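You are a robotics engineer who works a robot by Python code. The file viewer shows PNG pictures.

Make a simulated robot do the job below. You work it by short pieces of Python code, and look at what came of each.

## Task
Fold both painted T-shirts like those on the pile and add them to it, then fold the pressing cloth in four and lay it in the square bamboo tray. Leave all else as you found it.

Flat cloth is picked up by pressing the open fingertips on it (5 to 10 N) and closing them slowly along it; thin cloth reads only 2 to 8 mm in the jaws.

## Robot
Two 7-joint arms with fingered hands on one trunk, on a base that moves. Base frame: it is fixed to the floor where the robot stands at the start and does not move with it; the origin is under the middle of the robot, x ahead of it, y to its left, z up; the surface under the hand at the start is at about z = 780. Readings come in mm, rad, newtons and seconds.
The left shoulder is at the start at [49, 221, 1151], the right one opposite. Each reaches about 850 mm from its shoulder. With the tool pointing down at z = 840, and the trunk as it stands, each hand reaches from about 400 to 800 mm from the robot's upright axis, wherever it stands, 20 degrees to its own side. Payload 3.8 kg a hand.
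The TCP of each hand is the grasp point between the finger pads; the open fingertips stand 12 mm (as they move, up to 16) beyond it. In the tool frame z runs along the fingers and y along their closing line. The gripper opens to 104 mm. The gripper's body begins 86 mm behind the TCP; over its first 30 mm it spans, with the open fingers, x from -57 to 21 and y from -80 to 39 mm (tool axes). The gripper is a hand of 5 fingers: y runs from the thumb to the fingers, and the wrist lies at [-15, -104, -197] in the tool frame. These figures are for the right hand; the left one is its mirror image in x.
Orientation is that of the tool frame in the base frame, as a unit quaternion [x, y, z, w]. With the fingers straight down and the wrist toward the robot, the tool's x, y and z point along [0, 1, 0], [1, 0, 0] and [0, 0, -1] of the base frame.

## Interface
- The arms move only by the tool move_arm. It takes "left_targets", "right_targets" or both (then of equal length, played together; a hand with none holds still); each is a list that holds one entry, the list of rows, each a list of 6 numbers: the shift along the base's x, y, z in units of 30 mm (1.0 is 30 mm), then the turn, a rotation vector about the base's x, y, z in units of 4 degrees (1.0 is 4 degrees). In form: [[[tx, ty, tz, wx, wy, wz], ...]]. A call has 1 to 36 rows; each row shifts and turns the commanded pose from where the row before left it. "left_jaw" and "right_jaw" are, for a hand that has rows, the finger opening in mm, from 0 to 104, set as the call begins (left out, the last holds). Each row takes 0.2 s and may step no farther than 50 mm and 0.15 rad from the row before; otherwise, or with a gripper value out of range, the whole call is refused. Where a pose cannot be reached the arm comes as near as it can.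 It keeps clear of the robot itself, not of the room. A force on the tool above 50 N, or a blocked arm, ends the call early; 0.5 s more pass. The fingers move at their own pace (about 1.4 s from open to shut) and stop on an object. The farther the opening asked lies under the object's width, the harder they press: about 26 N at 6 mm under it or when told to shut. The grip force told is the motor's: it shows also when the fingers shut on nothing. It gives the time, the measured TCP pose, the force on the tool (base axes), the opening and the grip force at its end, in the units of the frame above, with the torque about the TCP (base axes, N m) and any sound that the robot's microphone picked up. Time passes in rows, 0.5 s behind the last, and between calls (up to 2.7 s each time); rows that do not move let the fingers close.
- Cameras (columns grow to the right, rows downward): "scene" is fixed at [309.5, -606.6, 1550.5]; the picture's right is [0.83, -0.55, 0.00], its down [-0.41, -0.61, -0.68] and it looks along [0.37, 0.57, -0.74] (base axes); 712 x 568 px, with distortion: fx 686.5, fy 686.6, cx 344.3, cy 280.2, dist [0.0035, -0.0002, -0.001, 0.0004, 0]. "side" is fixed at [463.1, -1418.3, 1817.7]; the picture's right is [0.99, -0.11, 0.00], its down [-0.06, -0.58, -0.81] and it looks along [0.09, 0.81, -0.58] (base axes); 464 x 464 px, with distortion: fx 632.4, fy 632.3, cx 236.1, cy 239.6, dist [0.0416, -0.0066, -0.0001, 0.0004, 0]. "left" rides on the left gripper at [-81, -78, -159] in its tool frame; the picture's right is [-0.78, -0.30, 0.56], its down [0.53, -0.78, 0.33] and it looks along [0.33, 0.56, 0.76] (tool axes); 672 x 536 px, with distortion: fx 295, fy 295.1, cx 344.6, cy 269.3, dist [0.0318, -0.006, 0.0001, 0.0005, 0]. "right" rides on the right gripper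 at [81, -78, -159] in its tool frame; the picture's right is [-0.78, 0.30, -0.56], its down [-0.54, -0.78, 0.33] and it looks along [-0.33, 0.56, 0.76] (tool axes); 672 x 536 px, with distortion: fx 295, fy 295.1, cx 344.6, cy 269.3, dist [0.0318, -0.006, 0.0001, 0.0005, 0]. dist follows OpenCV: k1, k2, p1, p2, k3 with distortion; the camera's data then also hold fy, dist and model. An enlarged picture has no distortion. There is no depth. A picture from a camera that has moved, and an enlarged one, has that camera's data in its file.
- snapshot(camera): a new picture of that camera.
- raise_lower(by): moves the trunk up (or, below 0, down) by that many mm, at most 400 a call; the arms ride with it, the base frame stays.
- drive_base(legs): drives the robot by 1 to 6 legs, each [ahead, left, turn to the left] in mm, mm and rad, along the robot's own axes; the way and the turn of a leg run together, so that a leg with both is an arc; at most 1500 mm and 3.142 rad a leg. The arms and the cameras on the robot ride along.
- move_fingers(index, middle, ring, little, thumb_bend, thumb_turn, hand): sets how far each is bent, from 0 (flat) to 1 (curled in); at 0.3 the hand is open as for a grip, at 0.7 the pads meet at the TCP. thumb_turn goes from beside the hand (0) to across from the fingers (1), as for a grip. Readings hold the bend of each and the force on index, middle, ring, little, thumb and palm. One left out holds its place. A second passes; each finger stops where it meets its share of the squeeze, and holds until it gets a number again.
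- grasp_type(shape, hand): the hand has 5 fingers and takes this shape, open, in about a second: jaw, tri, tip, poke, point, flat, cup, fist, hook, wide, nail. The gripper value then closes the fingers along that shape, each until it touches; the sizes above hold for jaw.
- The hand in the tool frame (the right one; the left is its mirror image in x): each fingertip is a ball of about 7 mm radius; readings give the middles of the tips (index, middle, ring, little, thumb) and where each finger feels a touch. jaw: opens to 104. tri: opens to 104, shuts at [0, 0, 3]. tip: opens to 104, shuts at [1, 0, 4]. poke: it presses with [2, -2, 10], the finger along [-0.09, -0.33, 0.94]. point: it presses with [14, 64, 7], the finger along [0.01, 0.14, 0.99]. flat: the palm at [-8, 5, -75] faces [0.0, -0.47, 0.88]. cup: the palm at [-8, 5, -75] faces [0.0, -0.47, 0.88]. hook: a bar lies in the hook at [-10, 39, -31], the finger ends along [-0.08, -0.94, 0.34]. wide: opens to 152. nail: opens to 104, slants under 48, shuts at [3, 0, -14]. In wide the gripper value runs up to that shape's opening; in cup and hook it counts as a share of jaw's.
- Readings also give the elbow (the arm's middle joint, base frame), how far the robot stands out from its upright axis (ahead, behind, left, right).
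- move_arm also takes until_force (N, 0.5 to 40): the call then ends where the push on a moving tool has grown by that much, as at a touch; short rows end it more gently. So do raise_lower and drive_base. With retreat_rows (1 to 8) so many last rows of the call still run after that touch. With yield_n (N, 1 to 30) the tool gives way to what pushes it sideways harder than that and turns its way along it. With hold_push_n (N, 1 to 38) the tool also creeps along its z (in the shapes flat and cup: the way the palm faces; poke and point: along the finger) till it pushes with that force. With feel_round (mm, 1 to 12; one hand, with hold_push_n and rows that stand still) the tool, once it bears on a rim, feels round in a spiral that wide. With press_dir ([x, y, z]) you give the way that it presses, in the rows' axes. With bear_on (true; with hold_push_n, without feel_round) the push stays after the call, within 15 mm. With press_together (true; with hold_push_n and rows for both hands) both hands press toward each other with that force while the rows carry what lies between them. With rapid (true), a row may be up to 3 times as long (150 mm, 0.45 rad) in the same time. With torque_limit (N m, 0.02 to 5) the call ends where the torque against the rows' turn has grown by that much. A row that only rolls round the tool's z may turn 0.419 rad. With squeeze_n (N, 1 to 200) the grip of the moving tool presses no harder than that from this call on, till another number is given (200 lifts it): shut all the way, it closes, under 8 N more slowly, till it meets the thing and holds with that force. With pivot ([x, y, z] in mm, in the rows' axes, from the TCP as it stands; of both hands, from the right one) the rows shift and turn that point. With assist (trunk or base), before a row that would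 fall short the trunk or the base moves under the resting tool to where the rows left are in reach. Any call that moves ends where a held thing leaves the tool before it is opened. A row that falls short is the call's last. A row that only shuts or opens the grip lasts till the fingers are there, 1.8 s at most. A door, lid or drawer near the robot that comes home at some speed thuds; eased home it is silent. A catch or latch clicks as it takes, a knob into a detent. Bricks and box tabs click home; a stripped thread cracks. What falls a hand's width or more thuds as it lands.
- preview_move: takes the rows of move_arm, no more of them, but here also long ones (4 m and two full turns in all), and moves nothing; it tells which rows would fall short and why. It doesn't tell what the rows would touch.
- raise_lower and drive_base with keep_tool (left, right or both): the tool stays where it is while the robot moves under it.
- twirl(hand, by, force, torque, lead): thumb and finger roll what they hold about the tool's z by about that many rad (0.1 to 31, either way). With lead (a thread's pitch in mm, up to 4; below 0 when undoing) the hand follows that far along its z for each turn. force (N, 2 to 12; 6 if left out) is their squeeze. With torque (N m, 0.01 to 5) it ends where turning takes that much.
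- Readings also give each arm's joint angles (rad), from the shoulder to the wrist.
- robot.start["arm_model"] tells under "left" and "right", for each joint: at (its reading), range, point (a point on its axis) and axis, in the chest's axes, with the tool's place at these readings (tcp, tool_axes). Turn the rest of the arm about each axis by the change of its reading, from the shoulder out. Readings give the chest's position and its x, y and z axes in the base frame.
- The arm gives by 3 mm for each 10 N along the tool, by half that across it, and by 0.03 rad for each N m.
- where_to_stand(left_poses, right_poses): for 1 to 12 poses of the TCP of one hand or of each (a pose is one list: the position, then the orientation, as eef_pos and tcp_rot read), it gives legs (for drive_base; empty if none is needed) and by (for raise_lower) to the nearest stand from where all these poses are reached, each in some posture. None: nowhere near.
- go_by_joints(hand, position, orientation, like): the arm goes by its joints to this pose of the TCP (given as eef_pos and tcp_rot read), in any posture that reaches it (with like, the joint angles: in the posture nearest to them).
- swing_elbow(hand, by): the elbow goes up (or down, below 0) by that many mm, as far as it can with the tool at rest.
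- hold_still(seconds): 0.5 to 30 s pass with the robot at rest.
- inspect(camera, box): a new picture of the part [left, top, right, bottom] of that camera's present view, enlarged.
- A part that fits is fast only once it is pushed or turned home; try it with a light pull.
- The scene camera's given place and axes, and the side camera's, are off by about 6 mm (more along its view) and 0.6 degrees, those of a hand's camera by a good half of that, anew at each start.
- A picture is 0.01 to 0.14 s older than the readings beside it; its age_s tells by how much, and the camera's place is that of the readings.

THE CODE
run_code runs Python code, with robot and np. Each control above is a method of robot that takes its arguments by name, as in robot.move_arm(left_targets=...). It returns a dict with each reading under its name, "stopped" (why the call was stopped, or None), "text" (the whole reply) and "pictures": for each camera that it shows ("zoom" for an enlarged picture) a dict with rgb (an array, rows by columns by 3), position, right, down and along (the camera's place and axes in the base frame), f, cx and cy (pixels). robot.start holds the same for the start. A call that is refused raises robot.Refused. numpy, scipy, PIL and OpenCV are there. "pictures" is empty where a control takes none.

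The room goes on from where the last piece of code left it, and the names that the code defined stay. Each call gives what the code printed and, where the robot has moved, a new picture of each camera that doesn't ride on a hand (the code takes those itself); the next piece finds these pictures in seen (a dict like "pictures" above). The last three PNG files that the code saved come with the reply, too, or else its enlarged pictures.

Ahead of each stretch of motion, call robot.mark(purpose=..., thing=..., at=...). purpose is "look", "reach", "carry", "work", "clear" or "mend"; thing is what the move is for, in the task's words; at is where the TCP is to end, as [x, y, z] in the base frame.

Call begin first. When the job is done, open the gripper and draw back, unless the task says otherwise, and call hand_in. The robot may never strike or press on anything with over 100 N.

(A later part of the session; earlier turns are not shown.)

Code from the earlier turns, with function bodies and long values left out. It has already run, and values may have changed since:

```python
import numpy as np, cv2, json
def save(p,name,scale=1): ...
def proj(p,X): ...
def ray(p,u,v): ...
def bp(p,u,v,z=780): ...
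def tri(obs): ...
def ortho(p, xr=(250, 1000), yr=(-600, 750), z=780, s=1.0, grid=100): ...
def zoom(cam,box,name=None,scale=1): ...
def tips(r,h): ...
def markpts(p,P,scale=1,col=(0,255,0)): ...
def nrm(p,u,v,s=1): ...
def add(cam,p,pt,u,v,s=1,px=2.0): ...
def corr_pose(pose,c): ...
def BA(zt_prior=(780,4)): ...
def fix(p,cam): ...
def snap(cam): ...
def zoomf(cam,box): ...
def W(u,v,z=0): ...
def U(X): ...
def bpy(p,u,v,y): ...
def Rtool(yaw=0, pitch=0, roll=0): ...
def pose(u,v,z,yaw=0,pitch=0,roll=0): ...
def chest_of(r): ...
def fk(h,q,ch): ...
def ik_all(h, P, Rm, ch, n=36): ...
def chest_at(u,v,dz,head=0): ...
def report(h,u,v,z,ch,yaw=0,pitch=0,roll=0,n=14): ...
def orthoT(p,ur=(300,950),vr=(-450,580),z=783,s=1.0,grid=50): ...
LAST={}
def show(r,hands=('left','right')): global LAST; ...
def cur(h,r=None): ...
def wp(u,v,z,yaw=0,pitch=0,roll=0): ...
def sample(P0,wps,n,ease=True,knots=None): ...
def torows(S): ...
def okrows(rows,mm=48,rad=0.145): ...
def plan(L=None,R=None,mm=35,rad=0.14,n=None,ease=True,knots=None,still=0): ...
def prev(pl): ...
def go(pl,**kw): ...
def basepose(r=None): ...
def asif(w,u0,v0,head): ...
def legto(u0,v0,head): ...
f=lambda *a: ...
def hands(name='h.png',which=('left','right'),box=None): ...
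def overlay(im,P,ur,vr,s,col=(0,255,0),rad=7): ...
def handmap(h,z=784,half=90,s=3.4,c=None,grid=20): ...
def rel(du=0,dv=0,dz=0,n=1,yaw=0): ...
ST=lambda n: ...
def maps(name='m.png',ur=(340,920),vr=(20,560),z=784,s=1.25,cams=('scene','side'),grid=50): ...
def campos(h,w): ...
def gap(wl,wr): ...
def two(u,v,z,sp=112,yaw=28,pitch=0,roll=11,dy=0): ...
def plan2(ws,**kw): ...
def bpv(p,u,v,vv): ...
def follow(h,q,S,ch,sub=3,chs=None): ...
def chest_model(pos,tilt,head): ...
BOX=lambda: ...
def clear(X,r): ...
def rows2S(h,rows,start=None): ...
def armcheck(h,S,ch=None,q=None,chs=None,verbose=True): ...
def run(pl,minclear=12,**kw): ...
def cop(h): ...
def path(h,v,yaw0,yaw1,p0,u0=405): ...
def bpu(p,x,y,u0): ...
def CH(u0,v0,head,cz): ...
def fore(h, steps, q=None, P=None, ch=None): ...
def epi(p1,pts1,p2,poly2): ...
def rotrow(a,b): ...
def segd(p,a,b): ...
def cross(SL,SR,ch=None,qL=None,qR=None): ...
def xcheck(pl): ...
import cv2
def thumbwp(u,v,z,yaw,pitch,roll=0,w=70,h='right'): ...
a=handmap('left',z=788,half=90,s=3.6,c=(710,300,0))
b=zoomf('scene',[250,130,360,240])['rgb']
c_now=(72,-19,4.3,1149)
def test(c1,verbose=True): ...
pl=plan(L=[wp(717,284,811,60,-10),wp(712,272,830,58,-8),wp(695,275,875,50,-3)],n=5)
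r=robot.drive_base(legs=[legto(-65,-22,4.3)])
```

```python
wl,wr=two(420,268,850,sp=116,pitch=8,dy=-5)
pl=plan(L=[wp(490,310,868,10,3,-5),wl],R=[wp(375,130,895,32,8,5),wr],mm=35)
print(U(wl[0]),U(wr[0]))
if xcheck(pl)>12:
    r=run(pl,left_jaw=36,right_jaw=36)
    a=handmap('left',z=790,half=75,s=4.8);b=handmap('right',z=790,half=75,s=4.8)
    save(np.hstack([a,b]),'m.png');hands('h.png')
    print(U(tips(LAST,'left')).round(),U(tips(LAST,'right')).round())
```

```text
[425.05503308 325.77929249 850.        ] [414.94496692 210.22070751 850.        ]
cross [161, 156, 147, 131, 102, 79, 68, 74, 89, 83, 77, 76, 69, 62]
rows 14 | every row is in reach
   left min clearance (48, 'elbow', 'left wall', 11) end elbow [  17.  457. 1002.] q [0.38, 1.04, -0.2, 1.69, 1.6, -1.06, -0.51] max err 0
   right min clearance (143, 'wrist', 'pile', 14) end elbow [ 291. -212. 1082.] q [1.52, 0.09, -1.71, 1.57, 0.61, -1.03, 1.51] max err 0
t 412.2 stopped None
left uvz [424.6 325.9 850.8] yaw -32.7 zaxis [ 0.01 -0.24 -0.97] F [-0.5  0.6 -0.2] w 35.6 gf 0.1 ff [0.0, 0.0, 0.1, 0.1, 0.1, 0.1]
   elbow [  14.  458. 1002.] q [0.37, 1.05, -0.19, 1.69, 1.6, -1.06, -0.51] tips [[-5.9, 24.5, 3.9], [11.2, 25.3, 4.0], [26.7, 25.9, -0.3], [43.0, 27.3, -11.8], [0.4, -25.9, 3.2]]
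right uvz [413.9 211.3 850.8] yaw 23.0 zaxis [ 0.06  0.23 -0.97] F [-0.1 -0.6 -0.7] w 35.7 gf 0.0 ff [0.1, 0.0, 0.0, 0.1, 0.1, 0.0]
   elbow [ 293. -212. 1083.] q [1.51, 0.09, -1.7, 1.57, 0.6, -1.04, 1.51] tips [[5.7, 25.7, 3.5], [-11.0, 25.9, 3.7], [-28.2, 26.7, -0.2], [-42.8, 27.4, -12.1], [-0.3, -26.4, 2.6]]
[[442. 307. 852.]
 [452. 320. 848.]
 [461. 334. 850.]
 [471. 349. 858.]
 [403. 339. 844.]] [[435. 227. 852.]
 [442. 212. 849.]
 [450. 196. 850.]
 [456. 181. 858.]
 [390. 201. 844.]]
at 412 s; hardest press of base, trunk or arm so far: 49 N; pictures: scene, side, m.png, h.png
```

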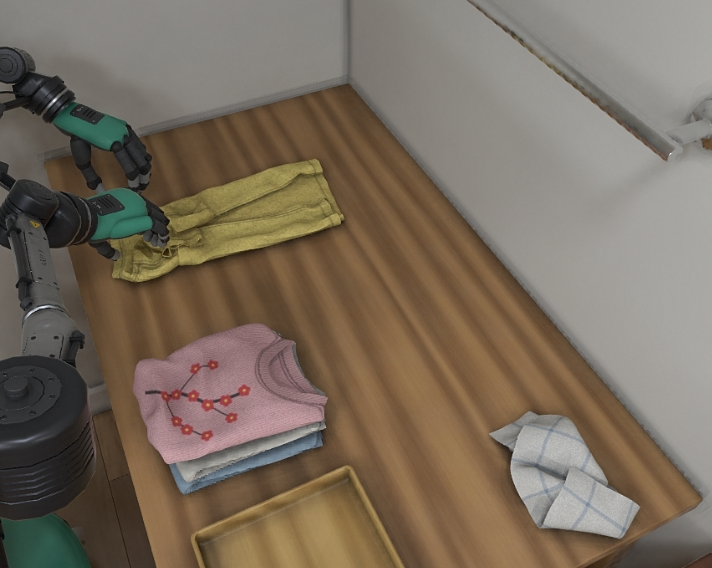

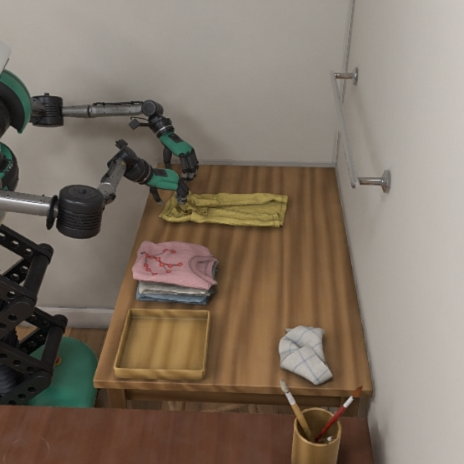

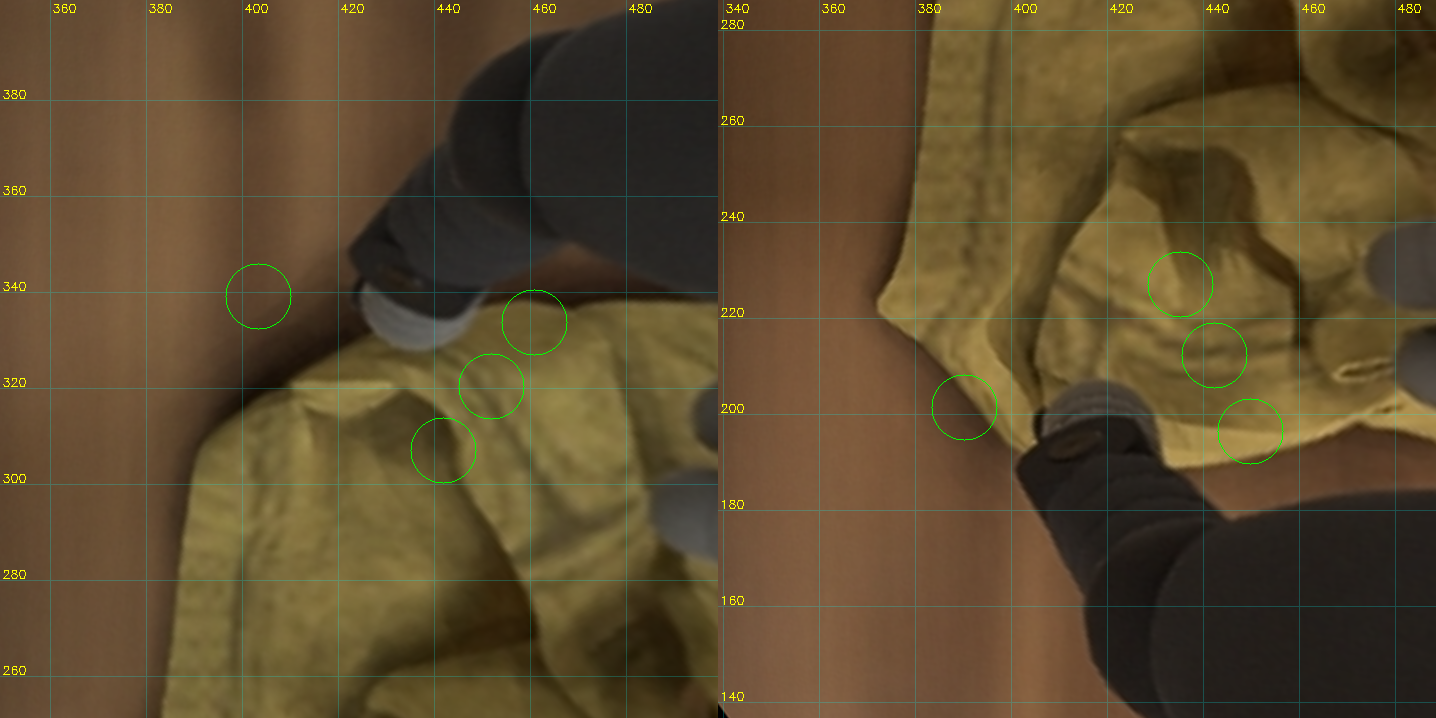

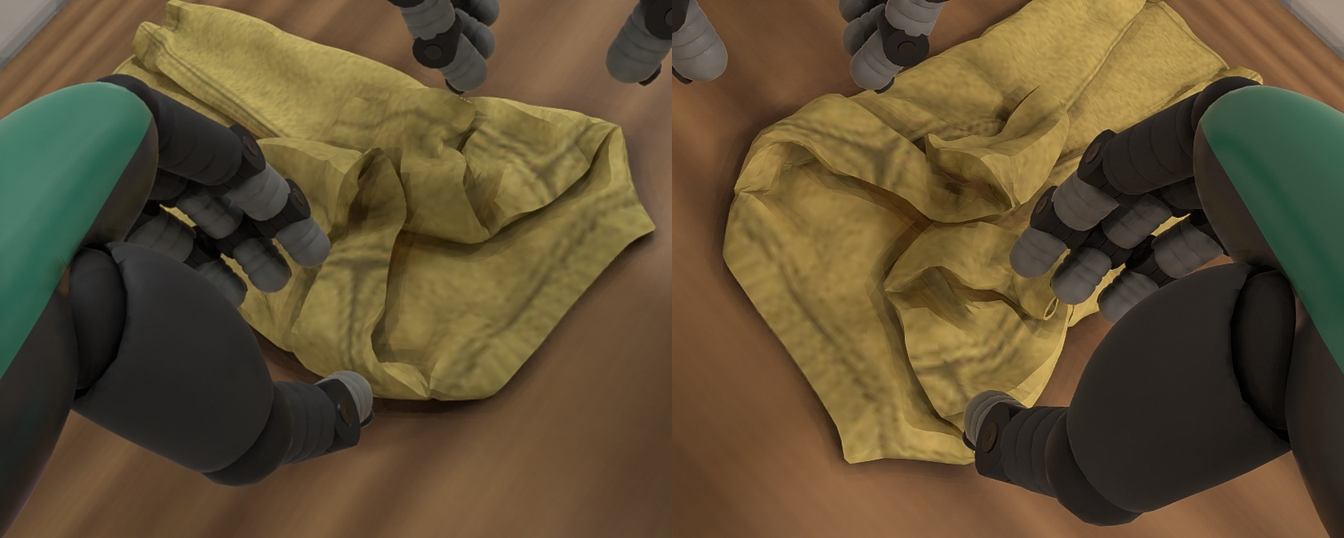

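```python
robot.mark(purpose='reach',thing='shoulders of the yellow T-shirt',at=list(W(421,324,796)))
pl=plan(L=[wp(421,324,825,-32,5,-9),wp(421,324,805,-32,4.5,-9)],R=[wp(411,209,825,24,5,9),wp(411,209,805,24,4.5,9)],n=4)
xcheck(pl);r=run(pl)
r=robot.move_arm(left_targets=[ST(4)],right_targets=[ST(4)],hold_push_n=7);show(r);print(cop('left'),cop('right'))
hands('h.png')
```

```text
cross [59, 57, 56, 55]
rows 4 | every row is in reach
   left min clearance (51, 'elbow', 'left wall', 1) end elbow [ 16. 451. 992.] q [0.37, 1.01, -0.28, 1.67, 1.49, -1.01, -0.49] max err 0
   right min clearance (118, 'wrist', 'pile', 4) end elbow [ 284. -200. 1063.] q [1.46, 0.04, -1.75, 1.46, 0.63, -1.0, 1.45] max err 0
t 413.8 stopped None
left uvz [420.3 323.9 805.8] yaw -32.3 zaxis [-0.02 -0.17 -0.99] F [0.4 0.9 0.3] w 35.6 gf 0.2 ff [0.0, 0.0, 0.1, 0.0, 0.1, 0.1]
   elbow [ 15. 448. 990.] q [0.36, 1.01, -0.28, 1.67, 1.49, -1.01, -0.49] tips [[-5.9, 24.5, 3.9], [11.2, 25.3, 4.0], [26.7, 25.9, -0.3], [43.0, 27.3, -11.8], [0.4, -25.9, 3.2]]
right uvz [411.1 208.4 805.7] yaw 24.0 zaxis [ 0.    0.18 -0.98] F [ 0.4 -1.2  0.8] w 35.7 gf 0.1 ff [0.0, 0.0, 0.0, 0.1, 0.0, 0.1]
   elbow [ 285. -203. 1063.] q [1.46, 0.05, -1.75, 1.47, 0.63, -1.0, 1.46] tips [[5.7, 25.7, 3.5], [-11.0, 25.9, 3.7], [-28.2, 26.7, -0.2], [-42.8, 27.4, -12.1], [-0.3, -26.4, 2.6]]
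t 415.1 stopped None
left uvz [421.7 322.6 796.7] yaw -32.3 zaxis [-0.01 -0.17 -0.99] F [0.1 0.9 3.9] w 35.6 gf 0.1 ff [0.1, 0.0, 0.0, 0.0, 0.1, 0.0]
   elbow [ 16. 448. 988.] q [0.36, 1.0, -0.28, 1.66, 1.48, -1.0, -0.51] tips [[-5.9, 24.5, 3.9], [10.9, 25.0, 3.2], [26.7, 25.9, -0.3], [43.0, 27.3, -11.8], [0.4, -25.9, 3.2]]
right uvz [412.3 208.2 794.8] yaw 24.1 zaxis [ 0.01  0.18 -0.98] F [ 1.3 -0.1  2.1] w 35.7 gf 0.1 ff [0.0, 0.0, 0.0, 0.0, 0.0, 0.0]
   elbow [ 283. -197. 1059.] q [1.44, 0.04, -1.76, 1.44, 0.61, -0.98, 1.46] tips [[5.7, 25.7, 3.5], [-11.0, 25.9, 3.7], [-28.2, 26.7, -0.2], [-42.8, 27.4, -12.1], [-0.3, -26.4, 2.6]]
[10.5 24.7 12.6] [-29.4  33.1  10.1]
at 415 s; hardest press of base, trunk or arm so far: 49 N; pictures: scene, side, h.png
```

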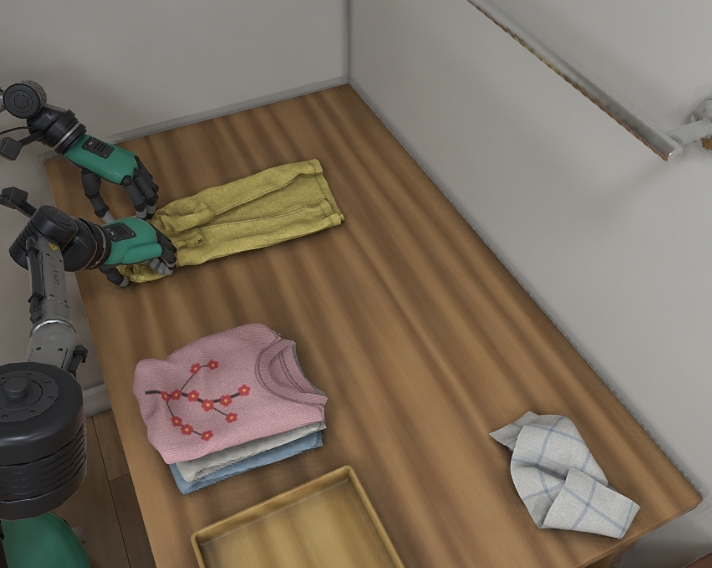

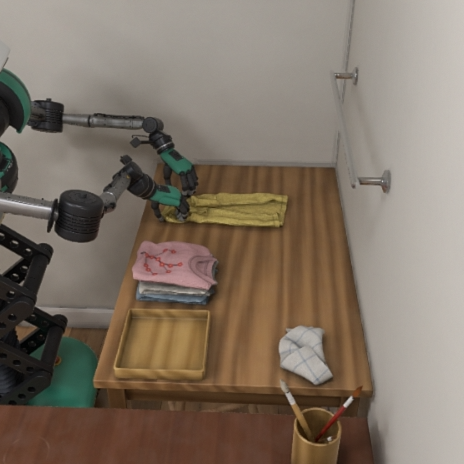

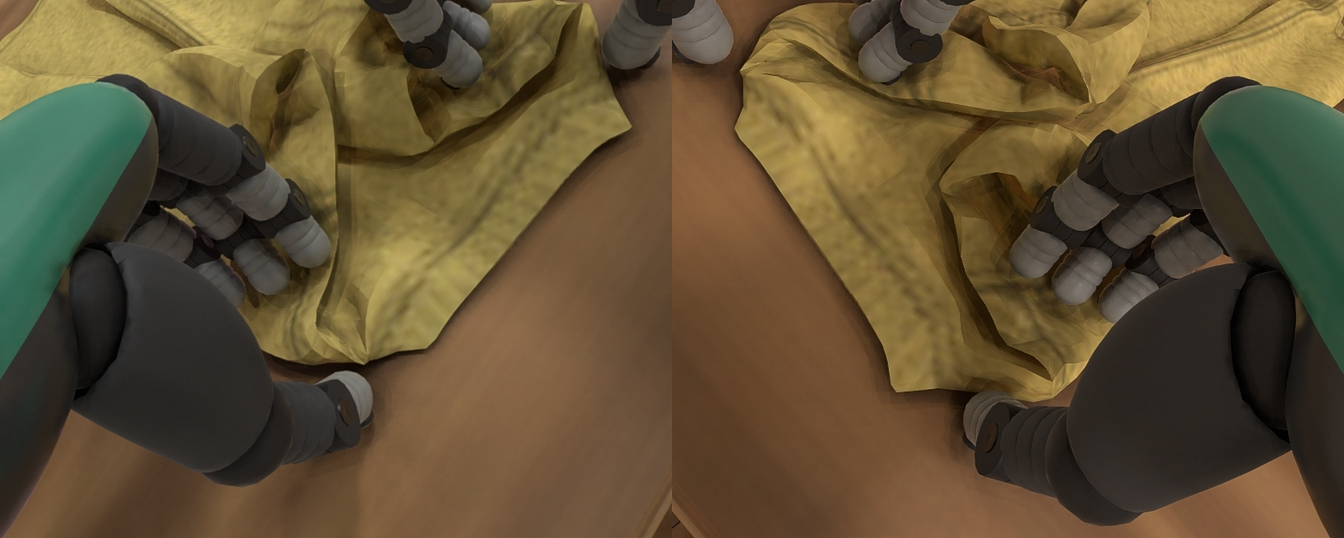

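```python
r=robot.move_arm(left_targets=[[rotrow((-32,4.5,-9),(-32,7.5,-8))]+ST(3)],right_targets=[[rotrow((24,4.5,9),(24,6,7))]+ST(3)],hold_push_n=7);show(r);print(cop('left'),cop('right'))
```

```text
t 416.5 stopped None
left uvz [420.9 322.7 795. ] yaw -32.3 zaxis [ 0.04 -0.18 -0.98] F [-0.1  1.2  5.6] w 36.8 gf 0.1 ff [0.0, 0.1, 0.0, 0.1, 2.4, 0.0]
   elbow [  5. 449. 989.] q [0.3, 1.0, -0.24, 1.68, 1.5, -0.94, -0.55] tips [[-5.9, 24.5, 3.9], [10.5, 25.0, 4.7], [26.7, 25.9, -0.3], [43.0, 27.3, -11.8], [-0.3, -24.9, 2.8]]
right uvz [411.8 209.8 794.5] yaw 24.2 zaxis [ 0.04  0.15 -0.99] F [-0.  -1.2  5.8] w 36.5 gf 0.0 ff [0.0, 0.0, 0.0, 0.0, 4.7, 0.0]
   elbow [ 280. -191. 1058.] q [1.44, 0.02, -1.77, 1.44, 0.57, -1.01, 1.47] tips [[5.7, 25.7, 3.5], [-10.6, 24.9, 4.8], [-28.2, 26.7, -0.2], [-42.8, 27.4, -12.1], [-0.3, -26.4, 2.6]]
[ 9.  10.7 12.4] [ -8.5 -17.1   9.4]
at 417 s; hardest press of base, trunk or arm so far: 49 N; pictures: scene, side
```

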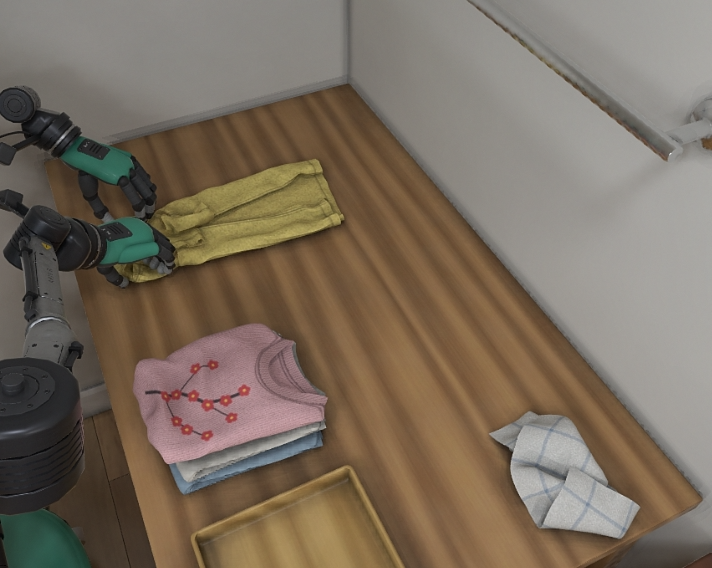

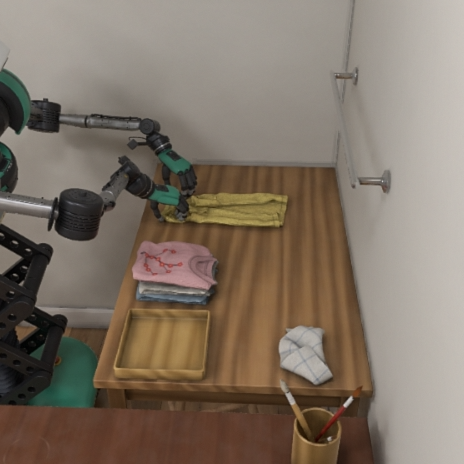

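```python
def dirv(yaw,d): return d*np.cos(np.radians(yaw)),d*np.sin(np.radians(yaw))
L=rel(*dirv(-32,7),0,3)+ST(5);R=rel(*dirv(24,7),0,3)+ST(5)
rr=rotrow((24,6,7),(24,4.7,7));R[0][3:]=rr[3:]
r=robot.move_arm(left_targets=[L],right_targets=[R],left_jaw=0,right_jaw=0,squeeze_n=15,hold_push_n=6.5);show(r)
hands('h.png')
```

```text
t 418.6 stopped None
left uvz [426.2 317.  795.5] yaw -32.2 zaxis [ 0.04 -0.18 -0.98] F [-0.3 -0.8  7.1] w 0.0 gf 12.5 ff [0.0, 0.1, 0.0, 0.0, 0.0, 0.0]
   elbow [ 11. 445. 981.] q [0.33, 0.98, -0.26, 1.66, 1.48, -0.94, -0.54] tips [[-6.9, 2.8, 4.3], [10.6, 15.7, 3.3], [26.8, 0.1, 0.1], [42.0, 2.6, -11.3], [0.8, -7.9, 5.1]]
right uvz [417.6 212.3 793.8] yaw 23.9 zaxis [ 0.03  0.15 -0.99] F [1.2 1.2 5.6] w 0.0 gf 15.3 ff [0.1, 0.0, 0.0, 0.0, 0.1, 0.0]
   elbow [ 280. -186. 1058.] q [1.44, -0.0, -1.76, 1.39, 0.61, -1.0, 1.44] tips [[5.0, 2.4, 4.1], [-10.7, 7.5, 2.8], [-27.4, -0.2, 0.4], [-42.7, 1.8, -12.1], [0.1, -11.1, 3.8]]
at 419 s; hardest press of base, trunk or arm so far: 49 N; pictures: scene, side, h.png
```

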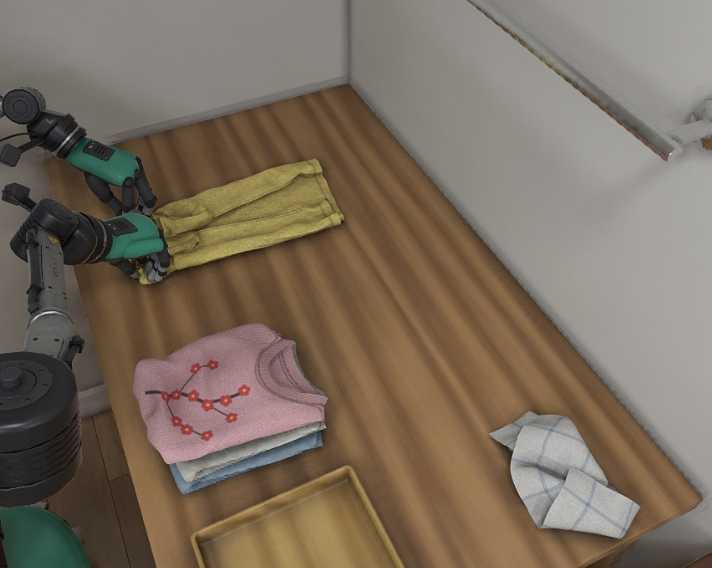

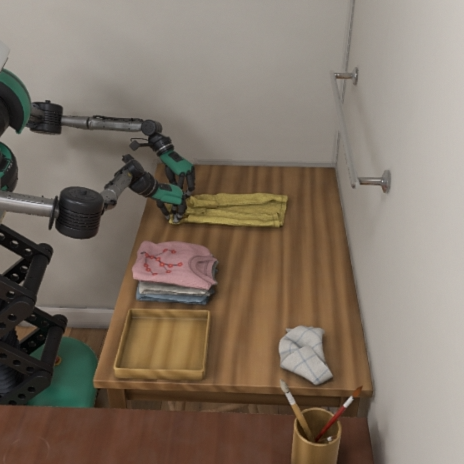

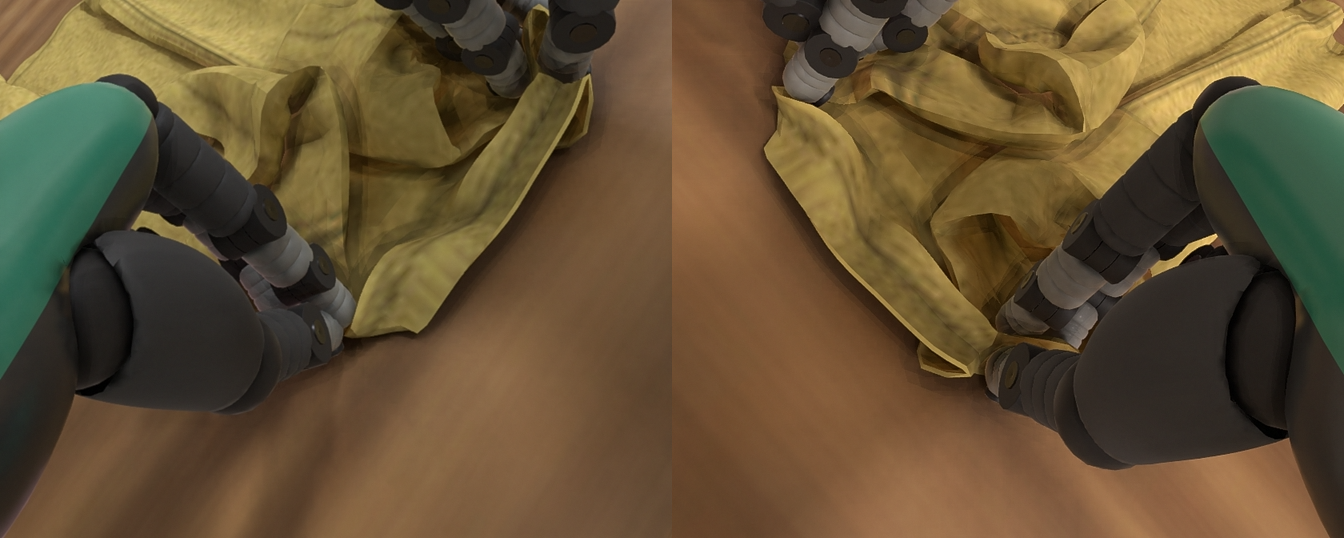

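```python
def zat(cam,P,half):
    p=snap(cam);x,y=proj(p,np.array([P]))[0];H,Wd=p['rgb'].shape[:2]
    b=[int(max(0,x-half)),int(max(0,y-half)),int(min(Wd,x+half)),int(min(H,y+half))]
    return cv2.resize(zoomf(cam,b)['rgb'],(480,480))
PL_=cur('left')[0];PR_=cur('right')[0]
save(np.vstack([np.hstack([zat('left',PL_,45),zat('right',PL_,45),zat('scene',PL_,45)]),np.hstack([zat('right',PR_,45),zat('left',PR_,45),zat('scene',PR_,45)])]),'h.png')
```

```text
at 419 s; hardest press of base, trunk or arm so far: 49 N; pictures: h.png
```

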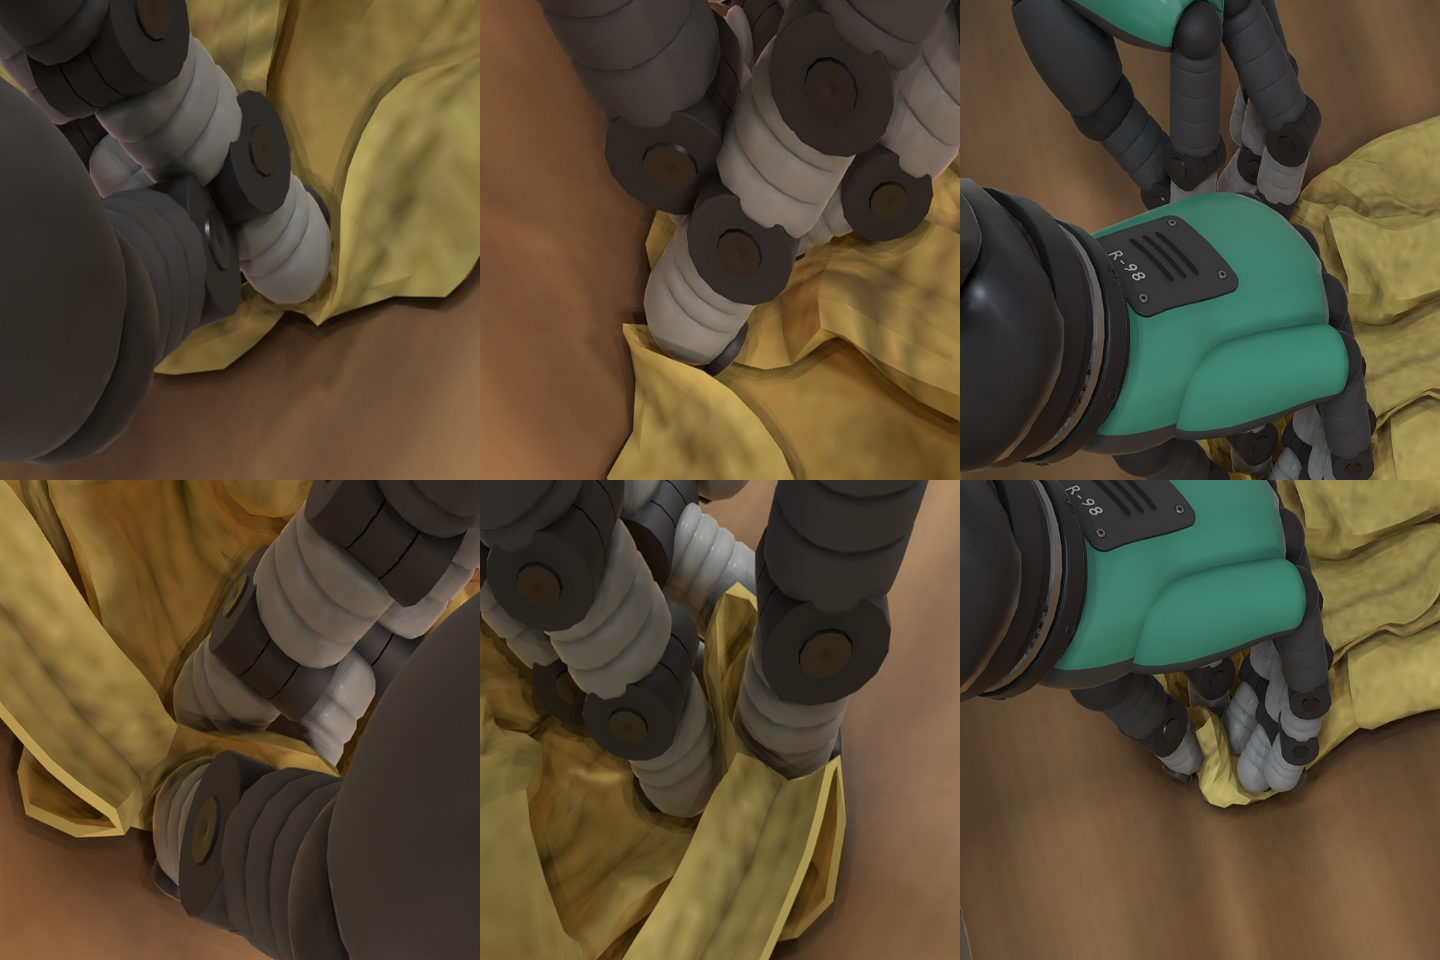

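```python
robot.mark(purpose='carry',thing='yellow T-shirt',at=list(W(536,-18,885)))
r=robot.move_arm(left_targets=[rel(2,0,18,3)],right_targets=[rel(2,0,18,3)]);show(r)
PL_=cur('left')[0];PR_=cur('right')[0]
save(np.hstack([zat('left',PL_,60),zat('right',PL_,60),zat('scene',PL_,45)]),'h.png')
```

```text
t 420.2 stopped None
left uvz [427.6 317.6 810.6] yaw -32.3 zaxis [ 0.03 -0.18 -0.98] F [-0.2  0.4 -0.1] w 0.0 gf 14.9 ff [0.0, 0.0, 0.0, 0.1, 0.1, 0.0]
   elbow [ 13. 451. 992.] q [0.35, 1.0, -0.26, 1.68, 1.49, -0.97, -0.51] tips [[-7.9, -4.1, 1.8], [11.1, 12.5, 2.7], [26.7, 2.0, 1.4], [42.7, 5.4, -12.5], [3.6, 5.8, -0.1]]
right uvz [419.4 212.3 808.4] yaw 23.8 zaxis [ 0.02  0.14 -0.99] F [ 0.3  0.  -0.4] w 0.0 gf 15.4 ff [0.0, 0.1, 0.1, 0.0, 0.0, 0.0]
   elbow [ 286. -187. 1066.] q [1.46, 0.01, -1.73, 1.42, 0.64, -1.02, 1.42] tips [[2.3, 3.2, 4.0], [-11.2, 4.2, 2.7], [-27.4, -0.2, 0.4], [-42.7, 1.8, -12.1], [-1.8, -10.6, 4.1]]
at 420 s; hardest press of base, trunk or arm so far: 49 N; pictures: scene, side, h.png
```

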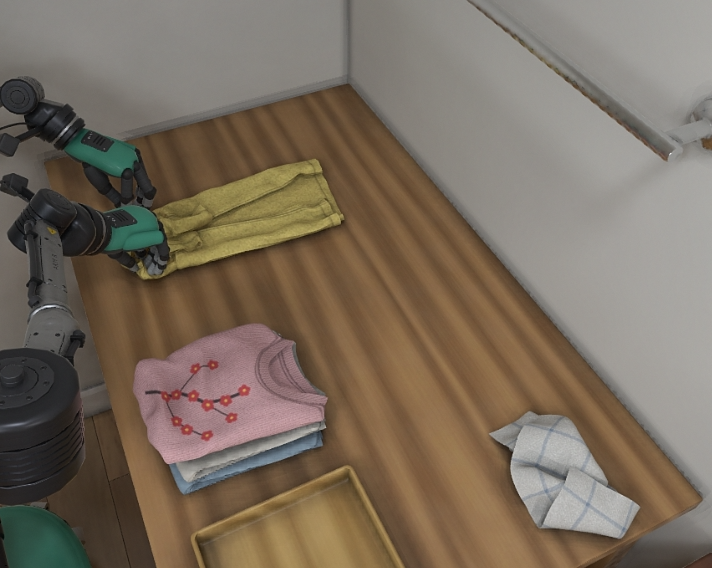

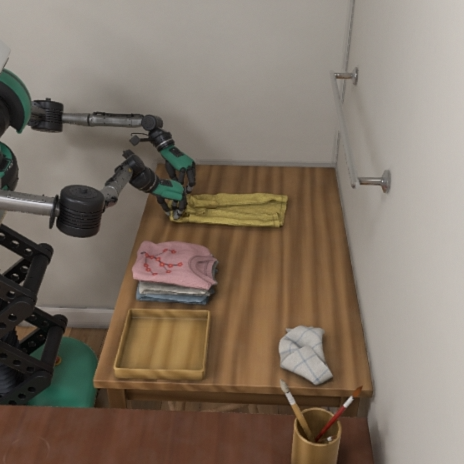

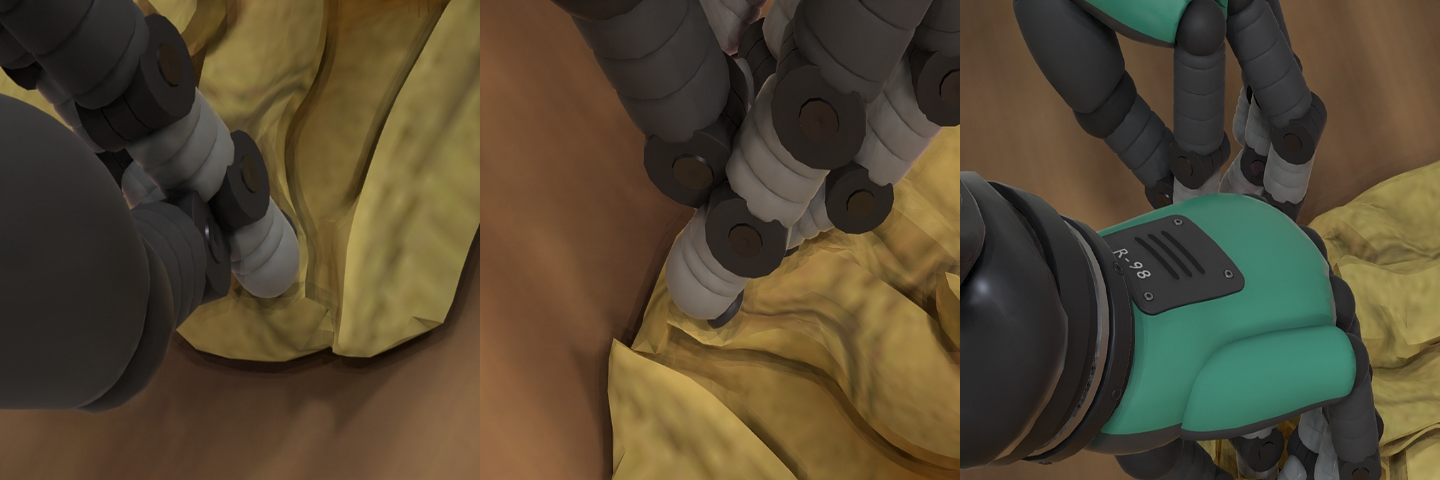

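```python
robot.mark(purpose='mend',thing='left shoulder of the yellow T-shirt',at=list(W(428,318,795)))
r=robot.move_arm(left_targets=[rel(0,0,8,1)+ST(2)],left_jaw=38);show(r,['left'])
a=handmap('left',z=788,half=70,s=4.8)
b=overlay(orthoT(snap('right'),(358,498),(248,388),788,4.8,20),U(tips(LAST,'left'))[[0,1,2,4]],(358,498),(248,388),4.8)[:a.shape[0],:a.shape[1]]
save(np.hstack([a,b]),'m.png');hands('h.png');print(U(tips(LAST,'left')).round())
```

```text
t 421.5 stopped None
left uvz [428.7 319.3 818.3] yaw -32.2 zaxis [ 0.03 -0.18 -0.98] F [1.3 0.8 0.2] w 35.0 gf 0.1 ff [0.0, 0.0, 0.1, 0.0, 0.0, 0.0]
   elbow [ 14. 453. 992.] q [0.35, 1.01, -0.25, 1.7, 1.49, -0.98, -0.49] tips [[-6.1, 26.2, 4.0], [11.0, 26.1, 4.2], [27.0, 27.8, 0.5], [42.8, 29.1, -12.4], [-0.2, -26.7, 3.4]]
[[447. 300. 819.]
 [457. 314. 816.]
 [467. 327. 818.]
 [476. 342. 828.]
 [406. 333. 812.]]
at 422 s; hardest press of base, trunk or arm so far: 49 N; pictures: scene, side, m.png, h.png
```

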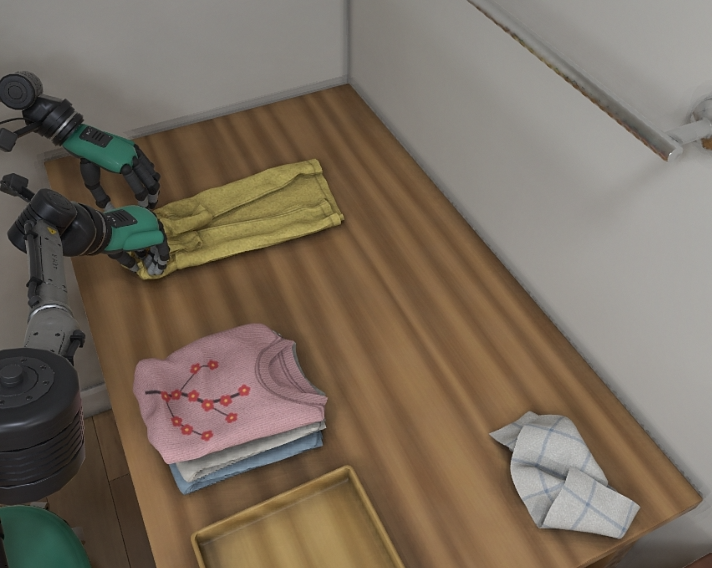

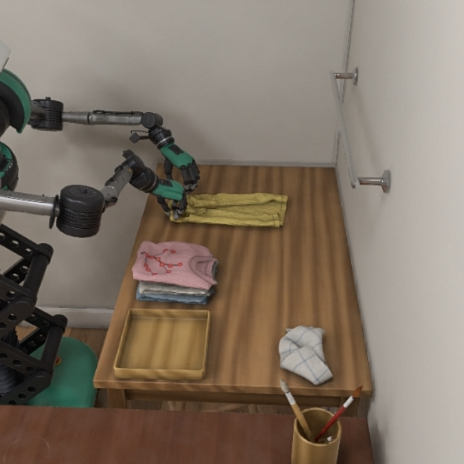

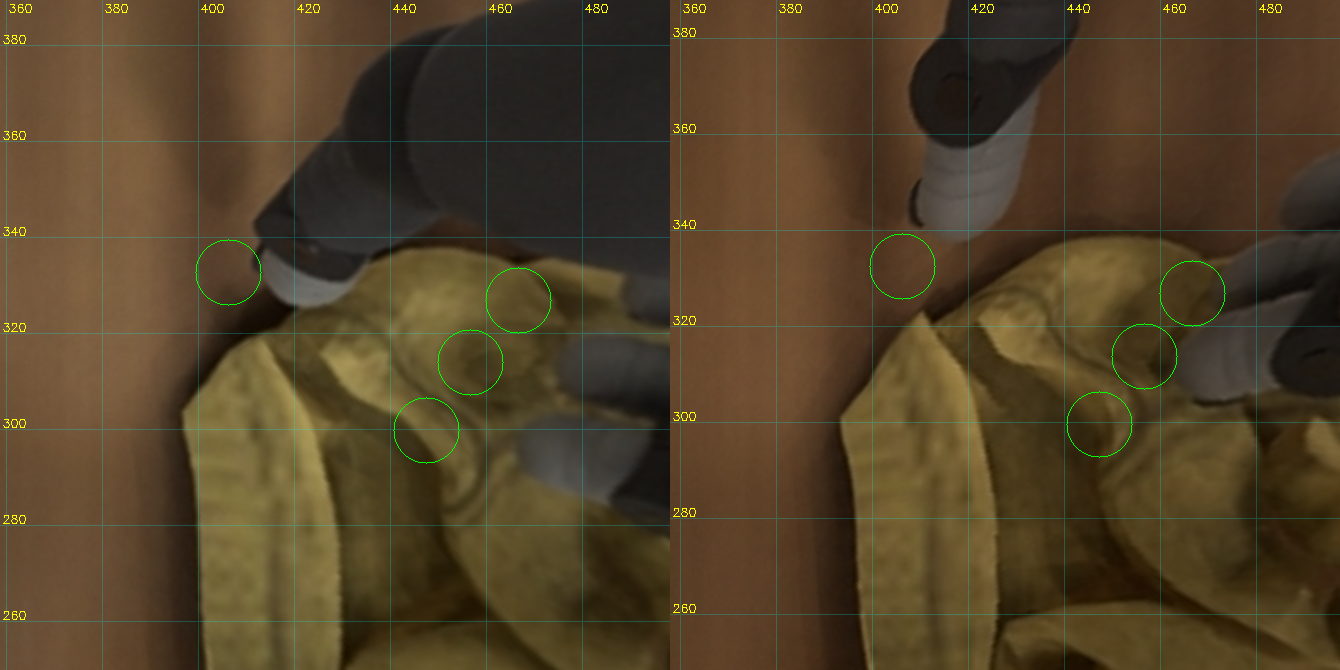

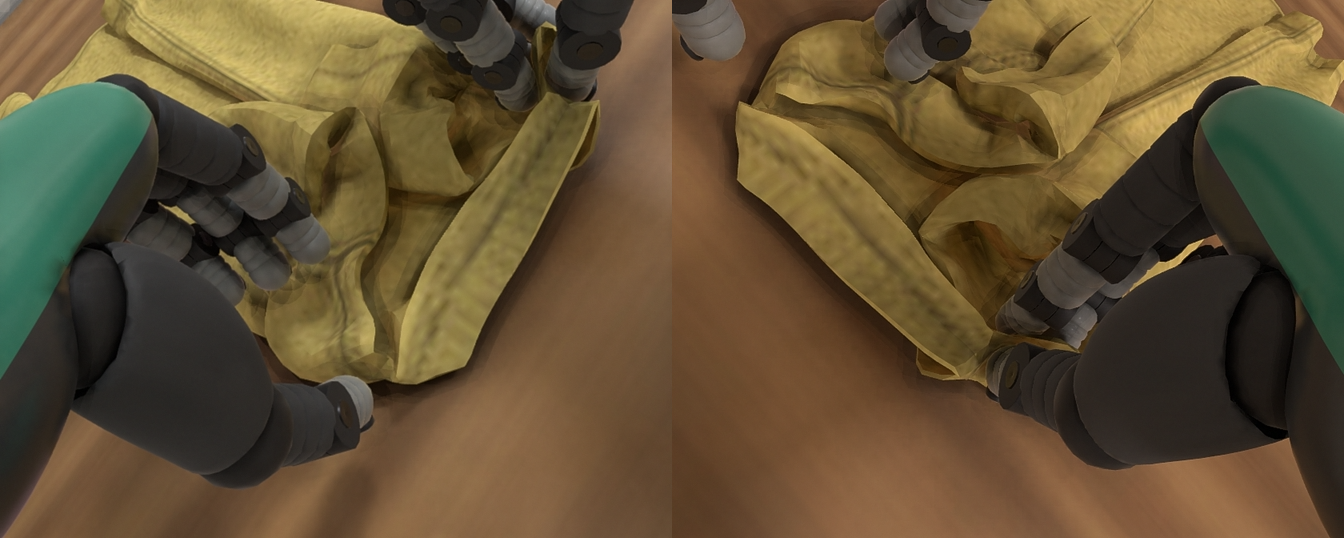

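```python
pl=plan(L=[wp(443,313,816,-27,4,-6),wp(447,312,803,-26,3,-5)],n=3)
xcheck(pl);r=run(pl,left_jaw=30)
r=robot.move_arm(left_targets=[ST(5)],hold_push_n=7);show(r,['left']);print(cop('left'),U(tips(LAST,'left')).round())
PL_=cur('left')[0];save(np.hstack([zat('left',PL_,75),zat('right',PL_,75)]),'h.png')
```

```text
cross [31, 18, 14]
rows 3 | every row is in reach
   left min clearance (57, 'elbow', 'left wall', 1) end elbow [ 33. 443. 986.] q [0.45, 0.97, -0.36, 1.7, 1.25, -0.98, -0.26] max err 0
t 422.5 stopped None
left uvz [448.2 310.2 801.4] yaw -26.1 zaxis [ 0.01 -0.1  -0.99] F [-0.2 -0.9 -0.3] w 29.4 gf 0.0 ff [0.0, 0.0, 0.0, 0.0, 0.0, 0.0]
   elbow [ 33. 442. 985.] q [0.45, 0.96, -0.36, 1.69, 1.25, -0.98, -0.26] tips [[-6.5, 22.0, 4.3], [10.7, 22.3, 3.1], [27.0, 21.9, 0.1], [43.5, 25.0, -12.4], [0.3, -23.4, 2.7]]
t 424.0 stopped None
left uvz [446.4 310.1 796.2] yaw -26.1 zaxis [ 0.01 -0.1  -0.99] F [0.4 1.7 6.7] w 30.0 gf 0.1 ff [0.1, 0.0, 0.1, 0.0, 0.0, 0.0]
   elbow [ 34. 439. 984.] q [0.44, 0.95, -0.37, 1.68, 1.24, -0.97, -0.27] tips [[-6.5, 22.0, 4.3], [10.7, 22.3, 3.1], [27.0, 21.9, 0.1], [43.5, 25.0, -12.4], [0.3, -23.4, 2.7]]
[ -1.2 -22.2  10.9] [[463. 294. 794.]
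 [471. 310. 793.]
 [478. 325. 795.]
 [488. 339. 806.]
 [426. 320. 792.]]
at 424 s; hardest press of base, trunk or arm so far: 49 N; pictures: scene, side, h.png
```

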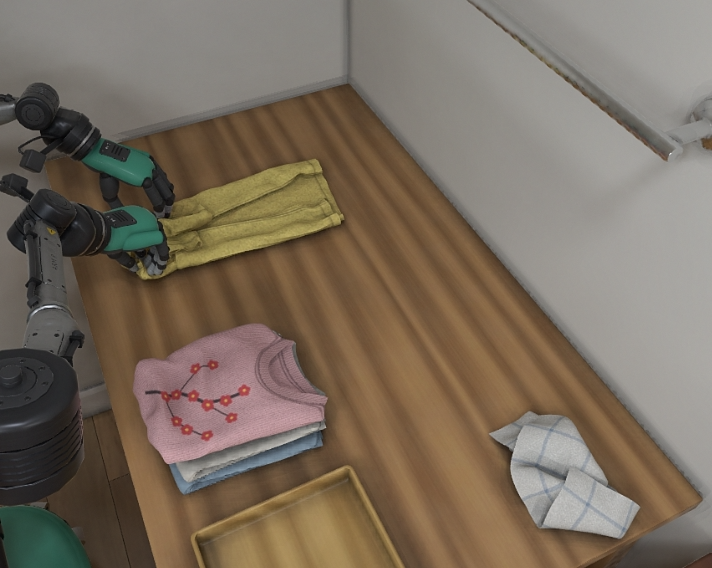

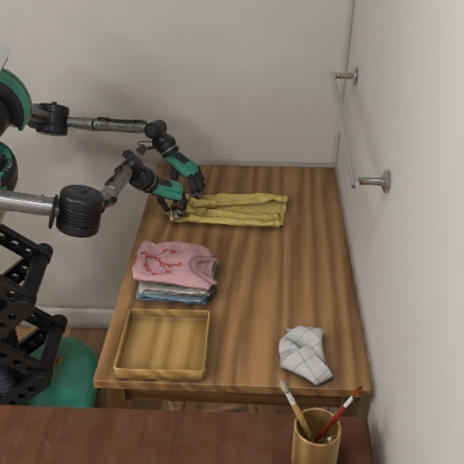

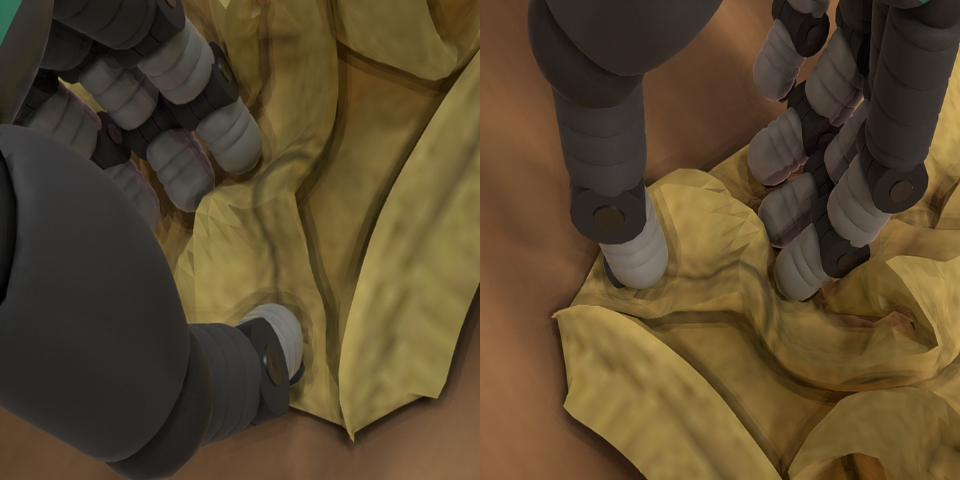

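```python
r=robot.move_arm(left_targets=[[rotrow((-26,3,-5),(-26,0.3,-4))]+ST(2)],hold_push_n=7);show(r,['left']);print(cop('left'))
r=robot.move_arm(left_targets=[ST(6)],left_jaw=0,squeeze_n=15,hold_push_n=6);show(r,['left'])
PL_=cur('left')[0];save(np.hstack([zat('left',PL_,60),zat('right',PL_,60)]),'h.png')
```

```text
t 425.1 stopped None
left uvz [447.  310.1 795.7] yaw -26.0 zaxis [-0.02 -0.06 -1.  ] F [0.7 0.2 7.1] w 28.6 gf 0.1 ff [0.0, 0.0, 0.0, 0.0, 0.1, 0.0]
   elbow [ 41. 440. 985.] q [0.48, 0.94, -0.4, 1.68, 1.2, -1.02, -0.24] tips [[-7.1, 21.2, 4.1], [11.3, 21.5, 2.5], [27.0, 21.9, 0.1], [43.5, 25.0, -12.4], [0.3, -23.4, 2.7]]
[ 1.  -6.9 11.9]
t 427.0 stopped None
left uvz [447.7 310.6 796.8] yaw -26.0 zaxis [-0.02 -0.06 -1.  ] F [1.9 0.3 5.5] w 0.0 gf 13.9 ff [0.1, 0.0, 0.0, 0.0, 0.1, 0.0]
   elbow [ 40. 437. 984.] q [0.49, 0.94, -0.4, 1.68, 1.2, -1.02, -0.24] tips [[-6.9, 3.3, 4.6], [11.1, 3.4, 5.7], [27.4, 1.6, 0.7], [42.8, 2.2, -12.0], [-1.6, -14.3, 4.5]]
at 427 s; hardest press of base, trunk or arm so far: 49 N; pictures: scene, side, h.png
```

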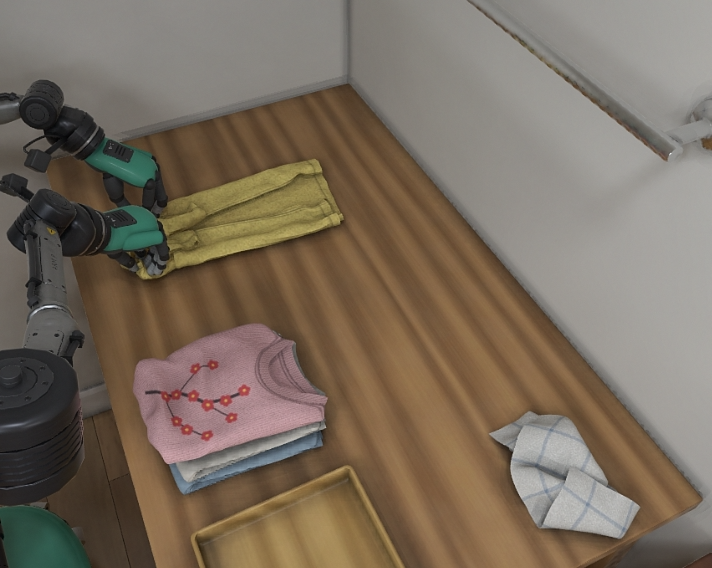

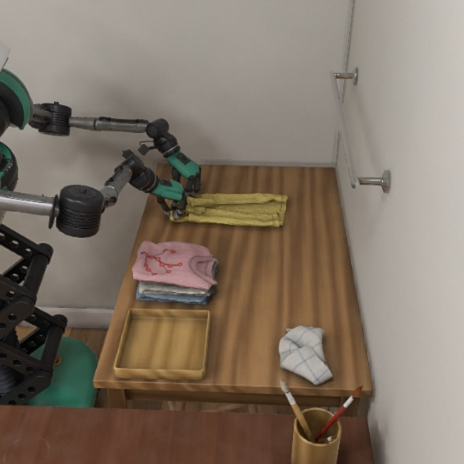

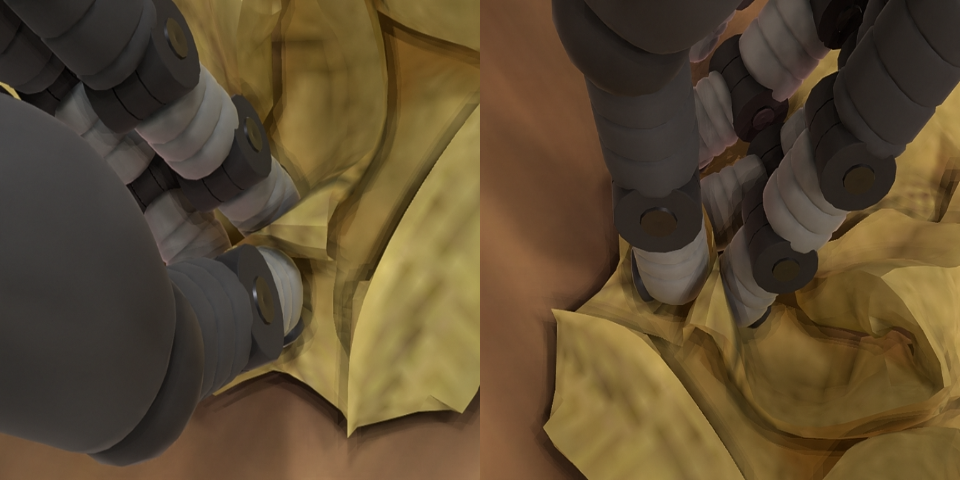

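```python
def pair(u,v,z,pitch=0,sp=112,du=0,dz=-18,yaw=27,roll=10):
    return wp(u+du,v+sp/2,z+dz,-yaw,pitch,-roll),wp(u,v-sp/2,z,yaw,pitch,roll)
robot.mark(purpose='carry',thing='yellow T-shirt',at=list(W(536,-18,885)))
pl=plan2([pair(428,264,835,4,sp=105,du=20,dz=-8,roll=7),pair(470,265,910,10,du=5,dz=-15)],mm=25)
xcheck(pl);r=run(pl)
hands('h.png');a=zoomf('scene',[60,80,360,320]);save(a,'m.png')
```

```text
cross [18, 32, 42, 53, 58, 60]
rows 6 | every row is in reach
   left min clearance (59, 'elbow', 'left wall', 3) end elbow [  54.  445. 1000.] q [0.59, 0.96, -0.27, 1.63, 1.46, -1.09, -0.34] max err 0
   right min clearance (134, 'wrist', 'pile', 1) end elbow [ 295. -216. 1107.] q [1.59, 0.1, -1.62, 1.45, 0.77, -0.95, 1.25] max err 0
t 429.2 stopped None
left uvz [473.1 320.  889.8] yaw -26.9 zaxis [ 0.07 -0.23 -0.97] F [ 1.2 -0.1  0.4] w 0.0 gf 14.8 ff [0.2, 0.0, 0.0, 0.1, 0.0, 0.0]
   elbow [ 56. 441. 997.] q [0.59, 0.96, -0.27, 1.64, 1.45, -1.1, -0.34] tips [[-1.1, 4.8, 3.7], [11.5, 2.0, 3.0], [27.9, -0.1, 0.1], [42.8, 2.2, -12.0], [2.0, -10.2, 2.7]]
right uvz [470.2 209.1 912.4] yaw 27.1 zaxis [ 0.07  0.23 -0.97] F [-0.5  0.5 -0.2] w 0.0 gf 15.0 ff [0.1, 0.0, 0.1, 0.0, 0.0, 0.0]
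   elbow [ 295. -218. 1110.] q [1.6, 0.1, -1.62, 1.45, 0.78, -0.95, 1.25] tips [[2.3, 3.2, 4.0], [-11.2, 4.2, 2.7], [-27.4, -0.2, 0.4], [-42.7, 1.8, -12.1], [-1.8, -10.6, 4.1]]
at 429 s; hardest press of base, trunk or arm so far: 49 N; pictures: scene, side, h.png, m.png
```

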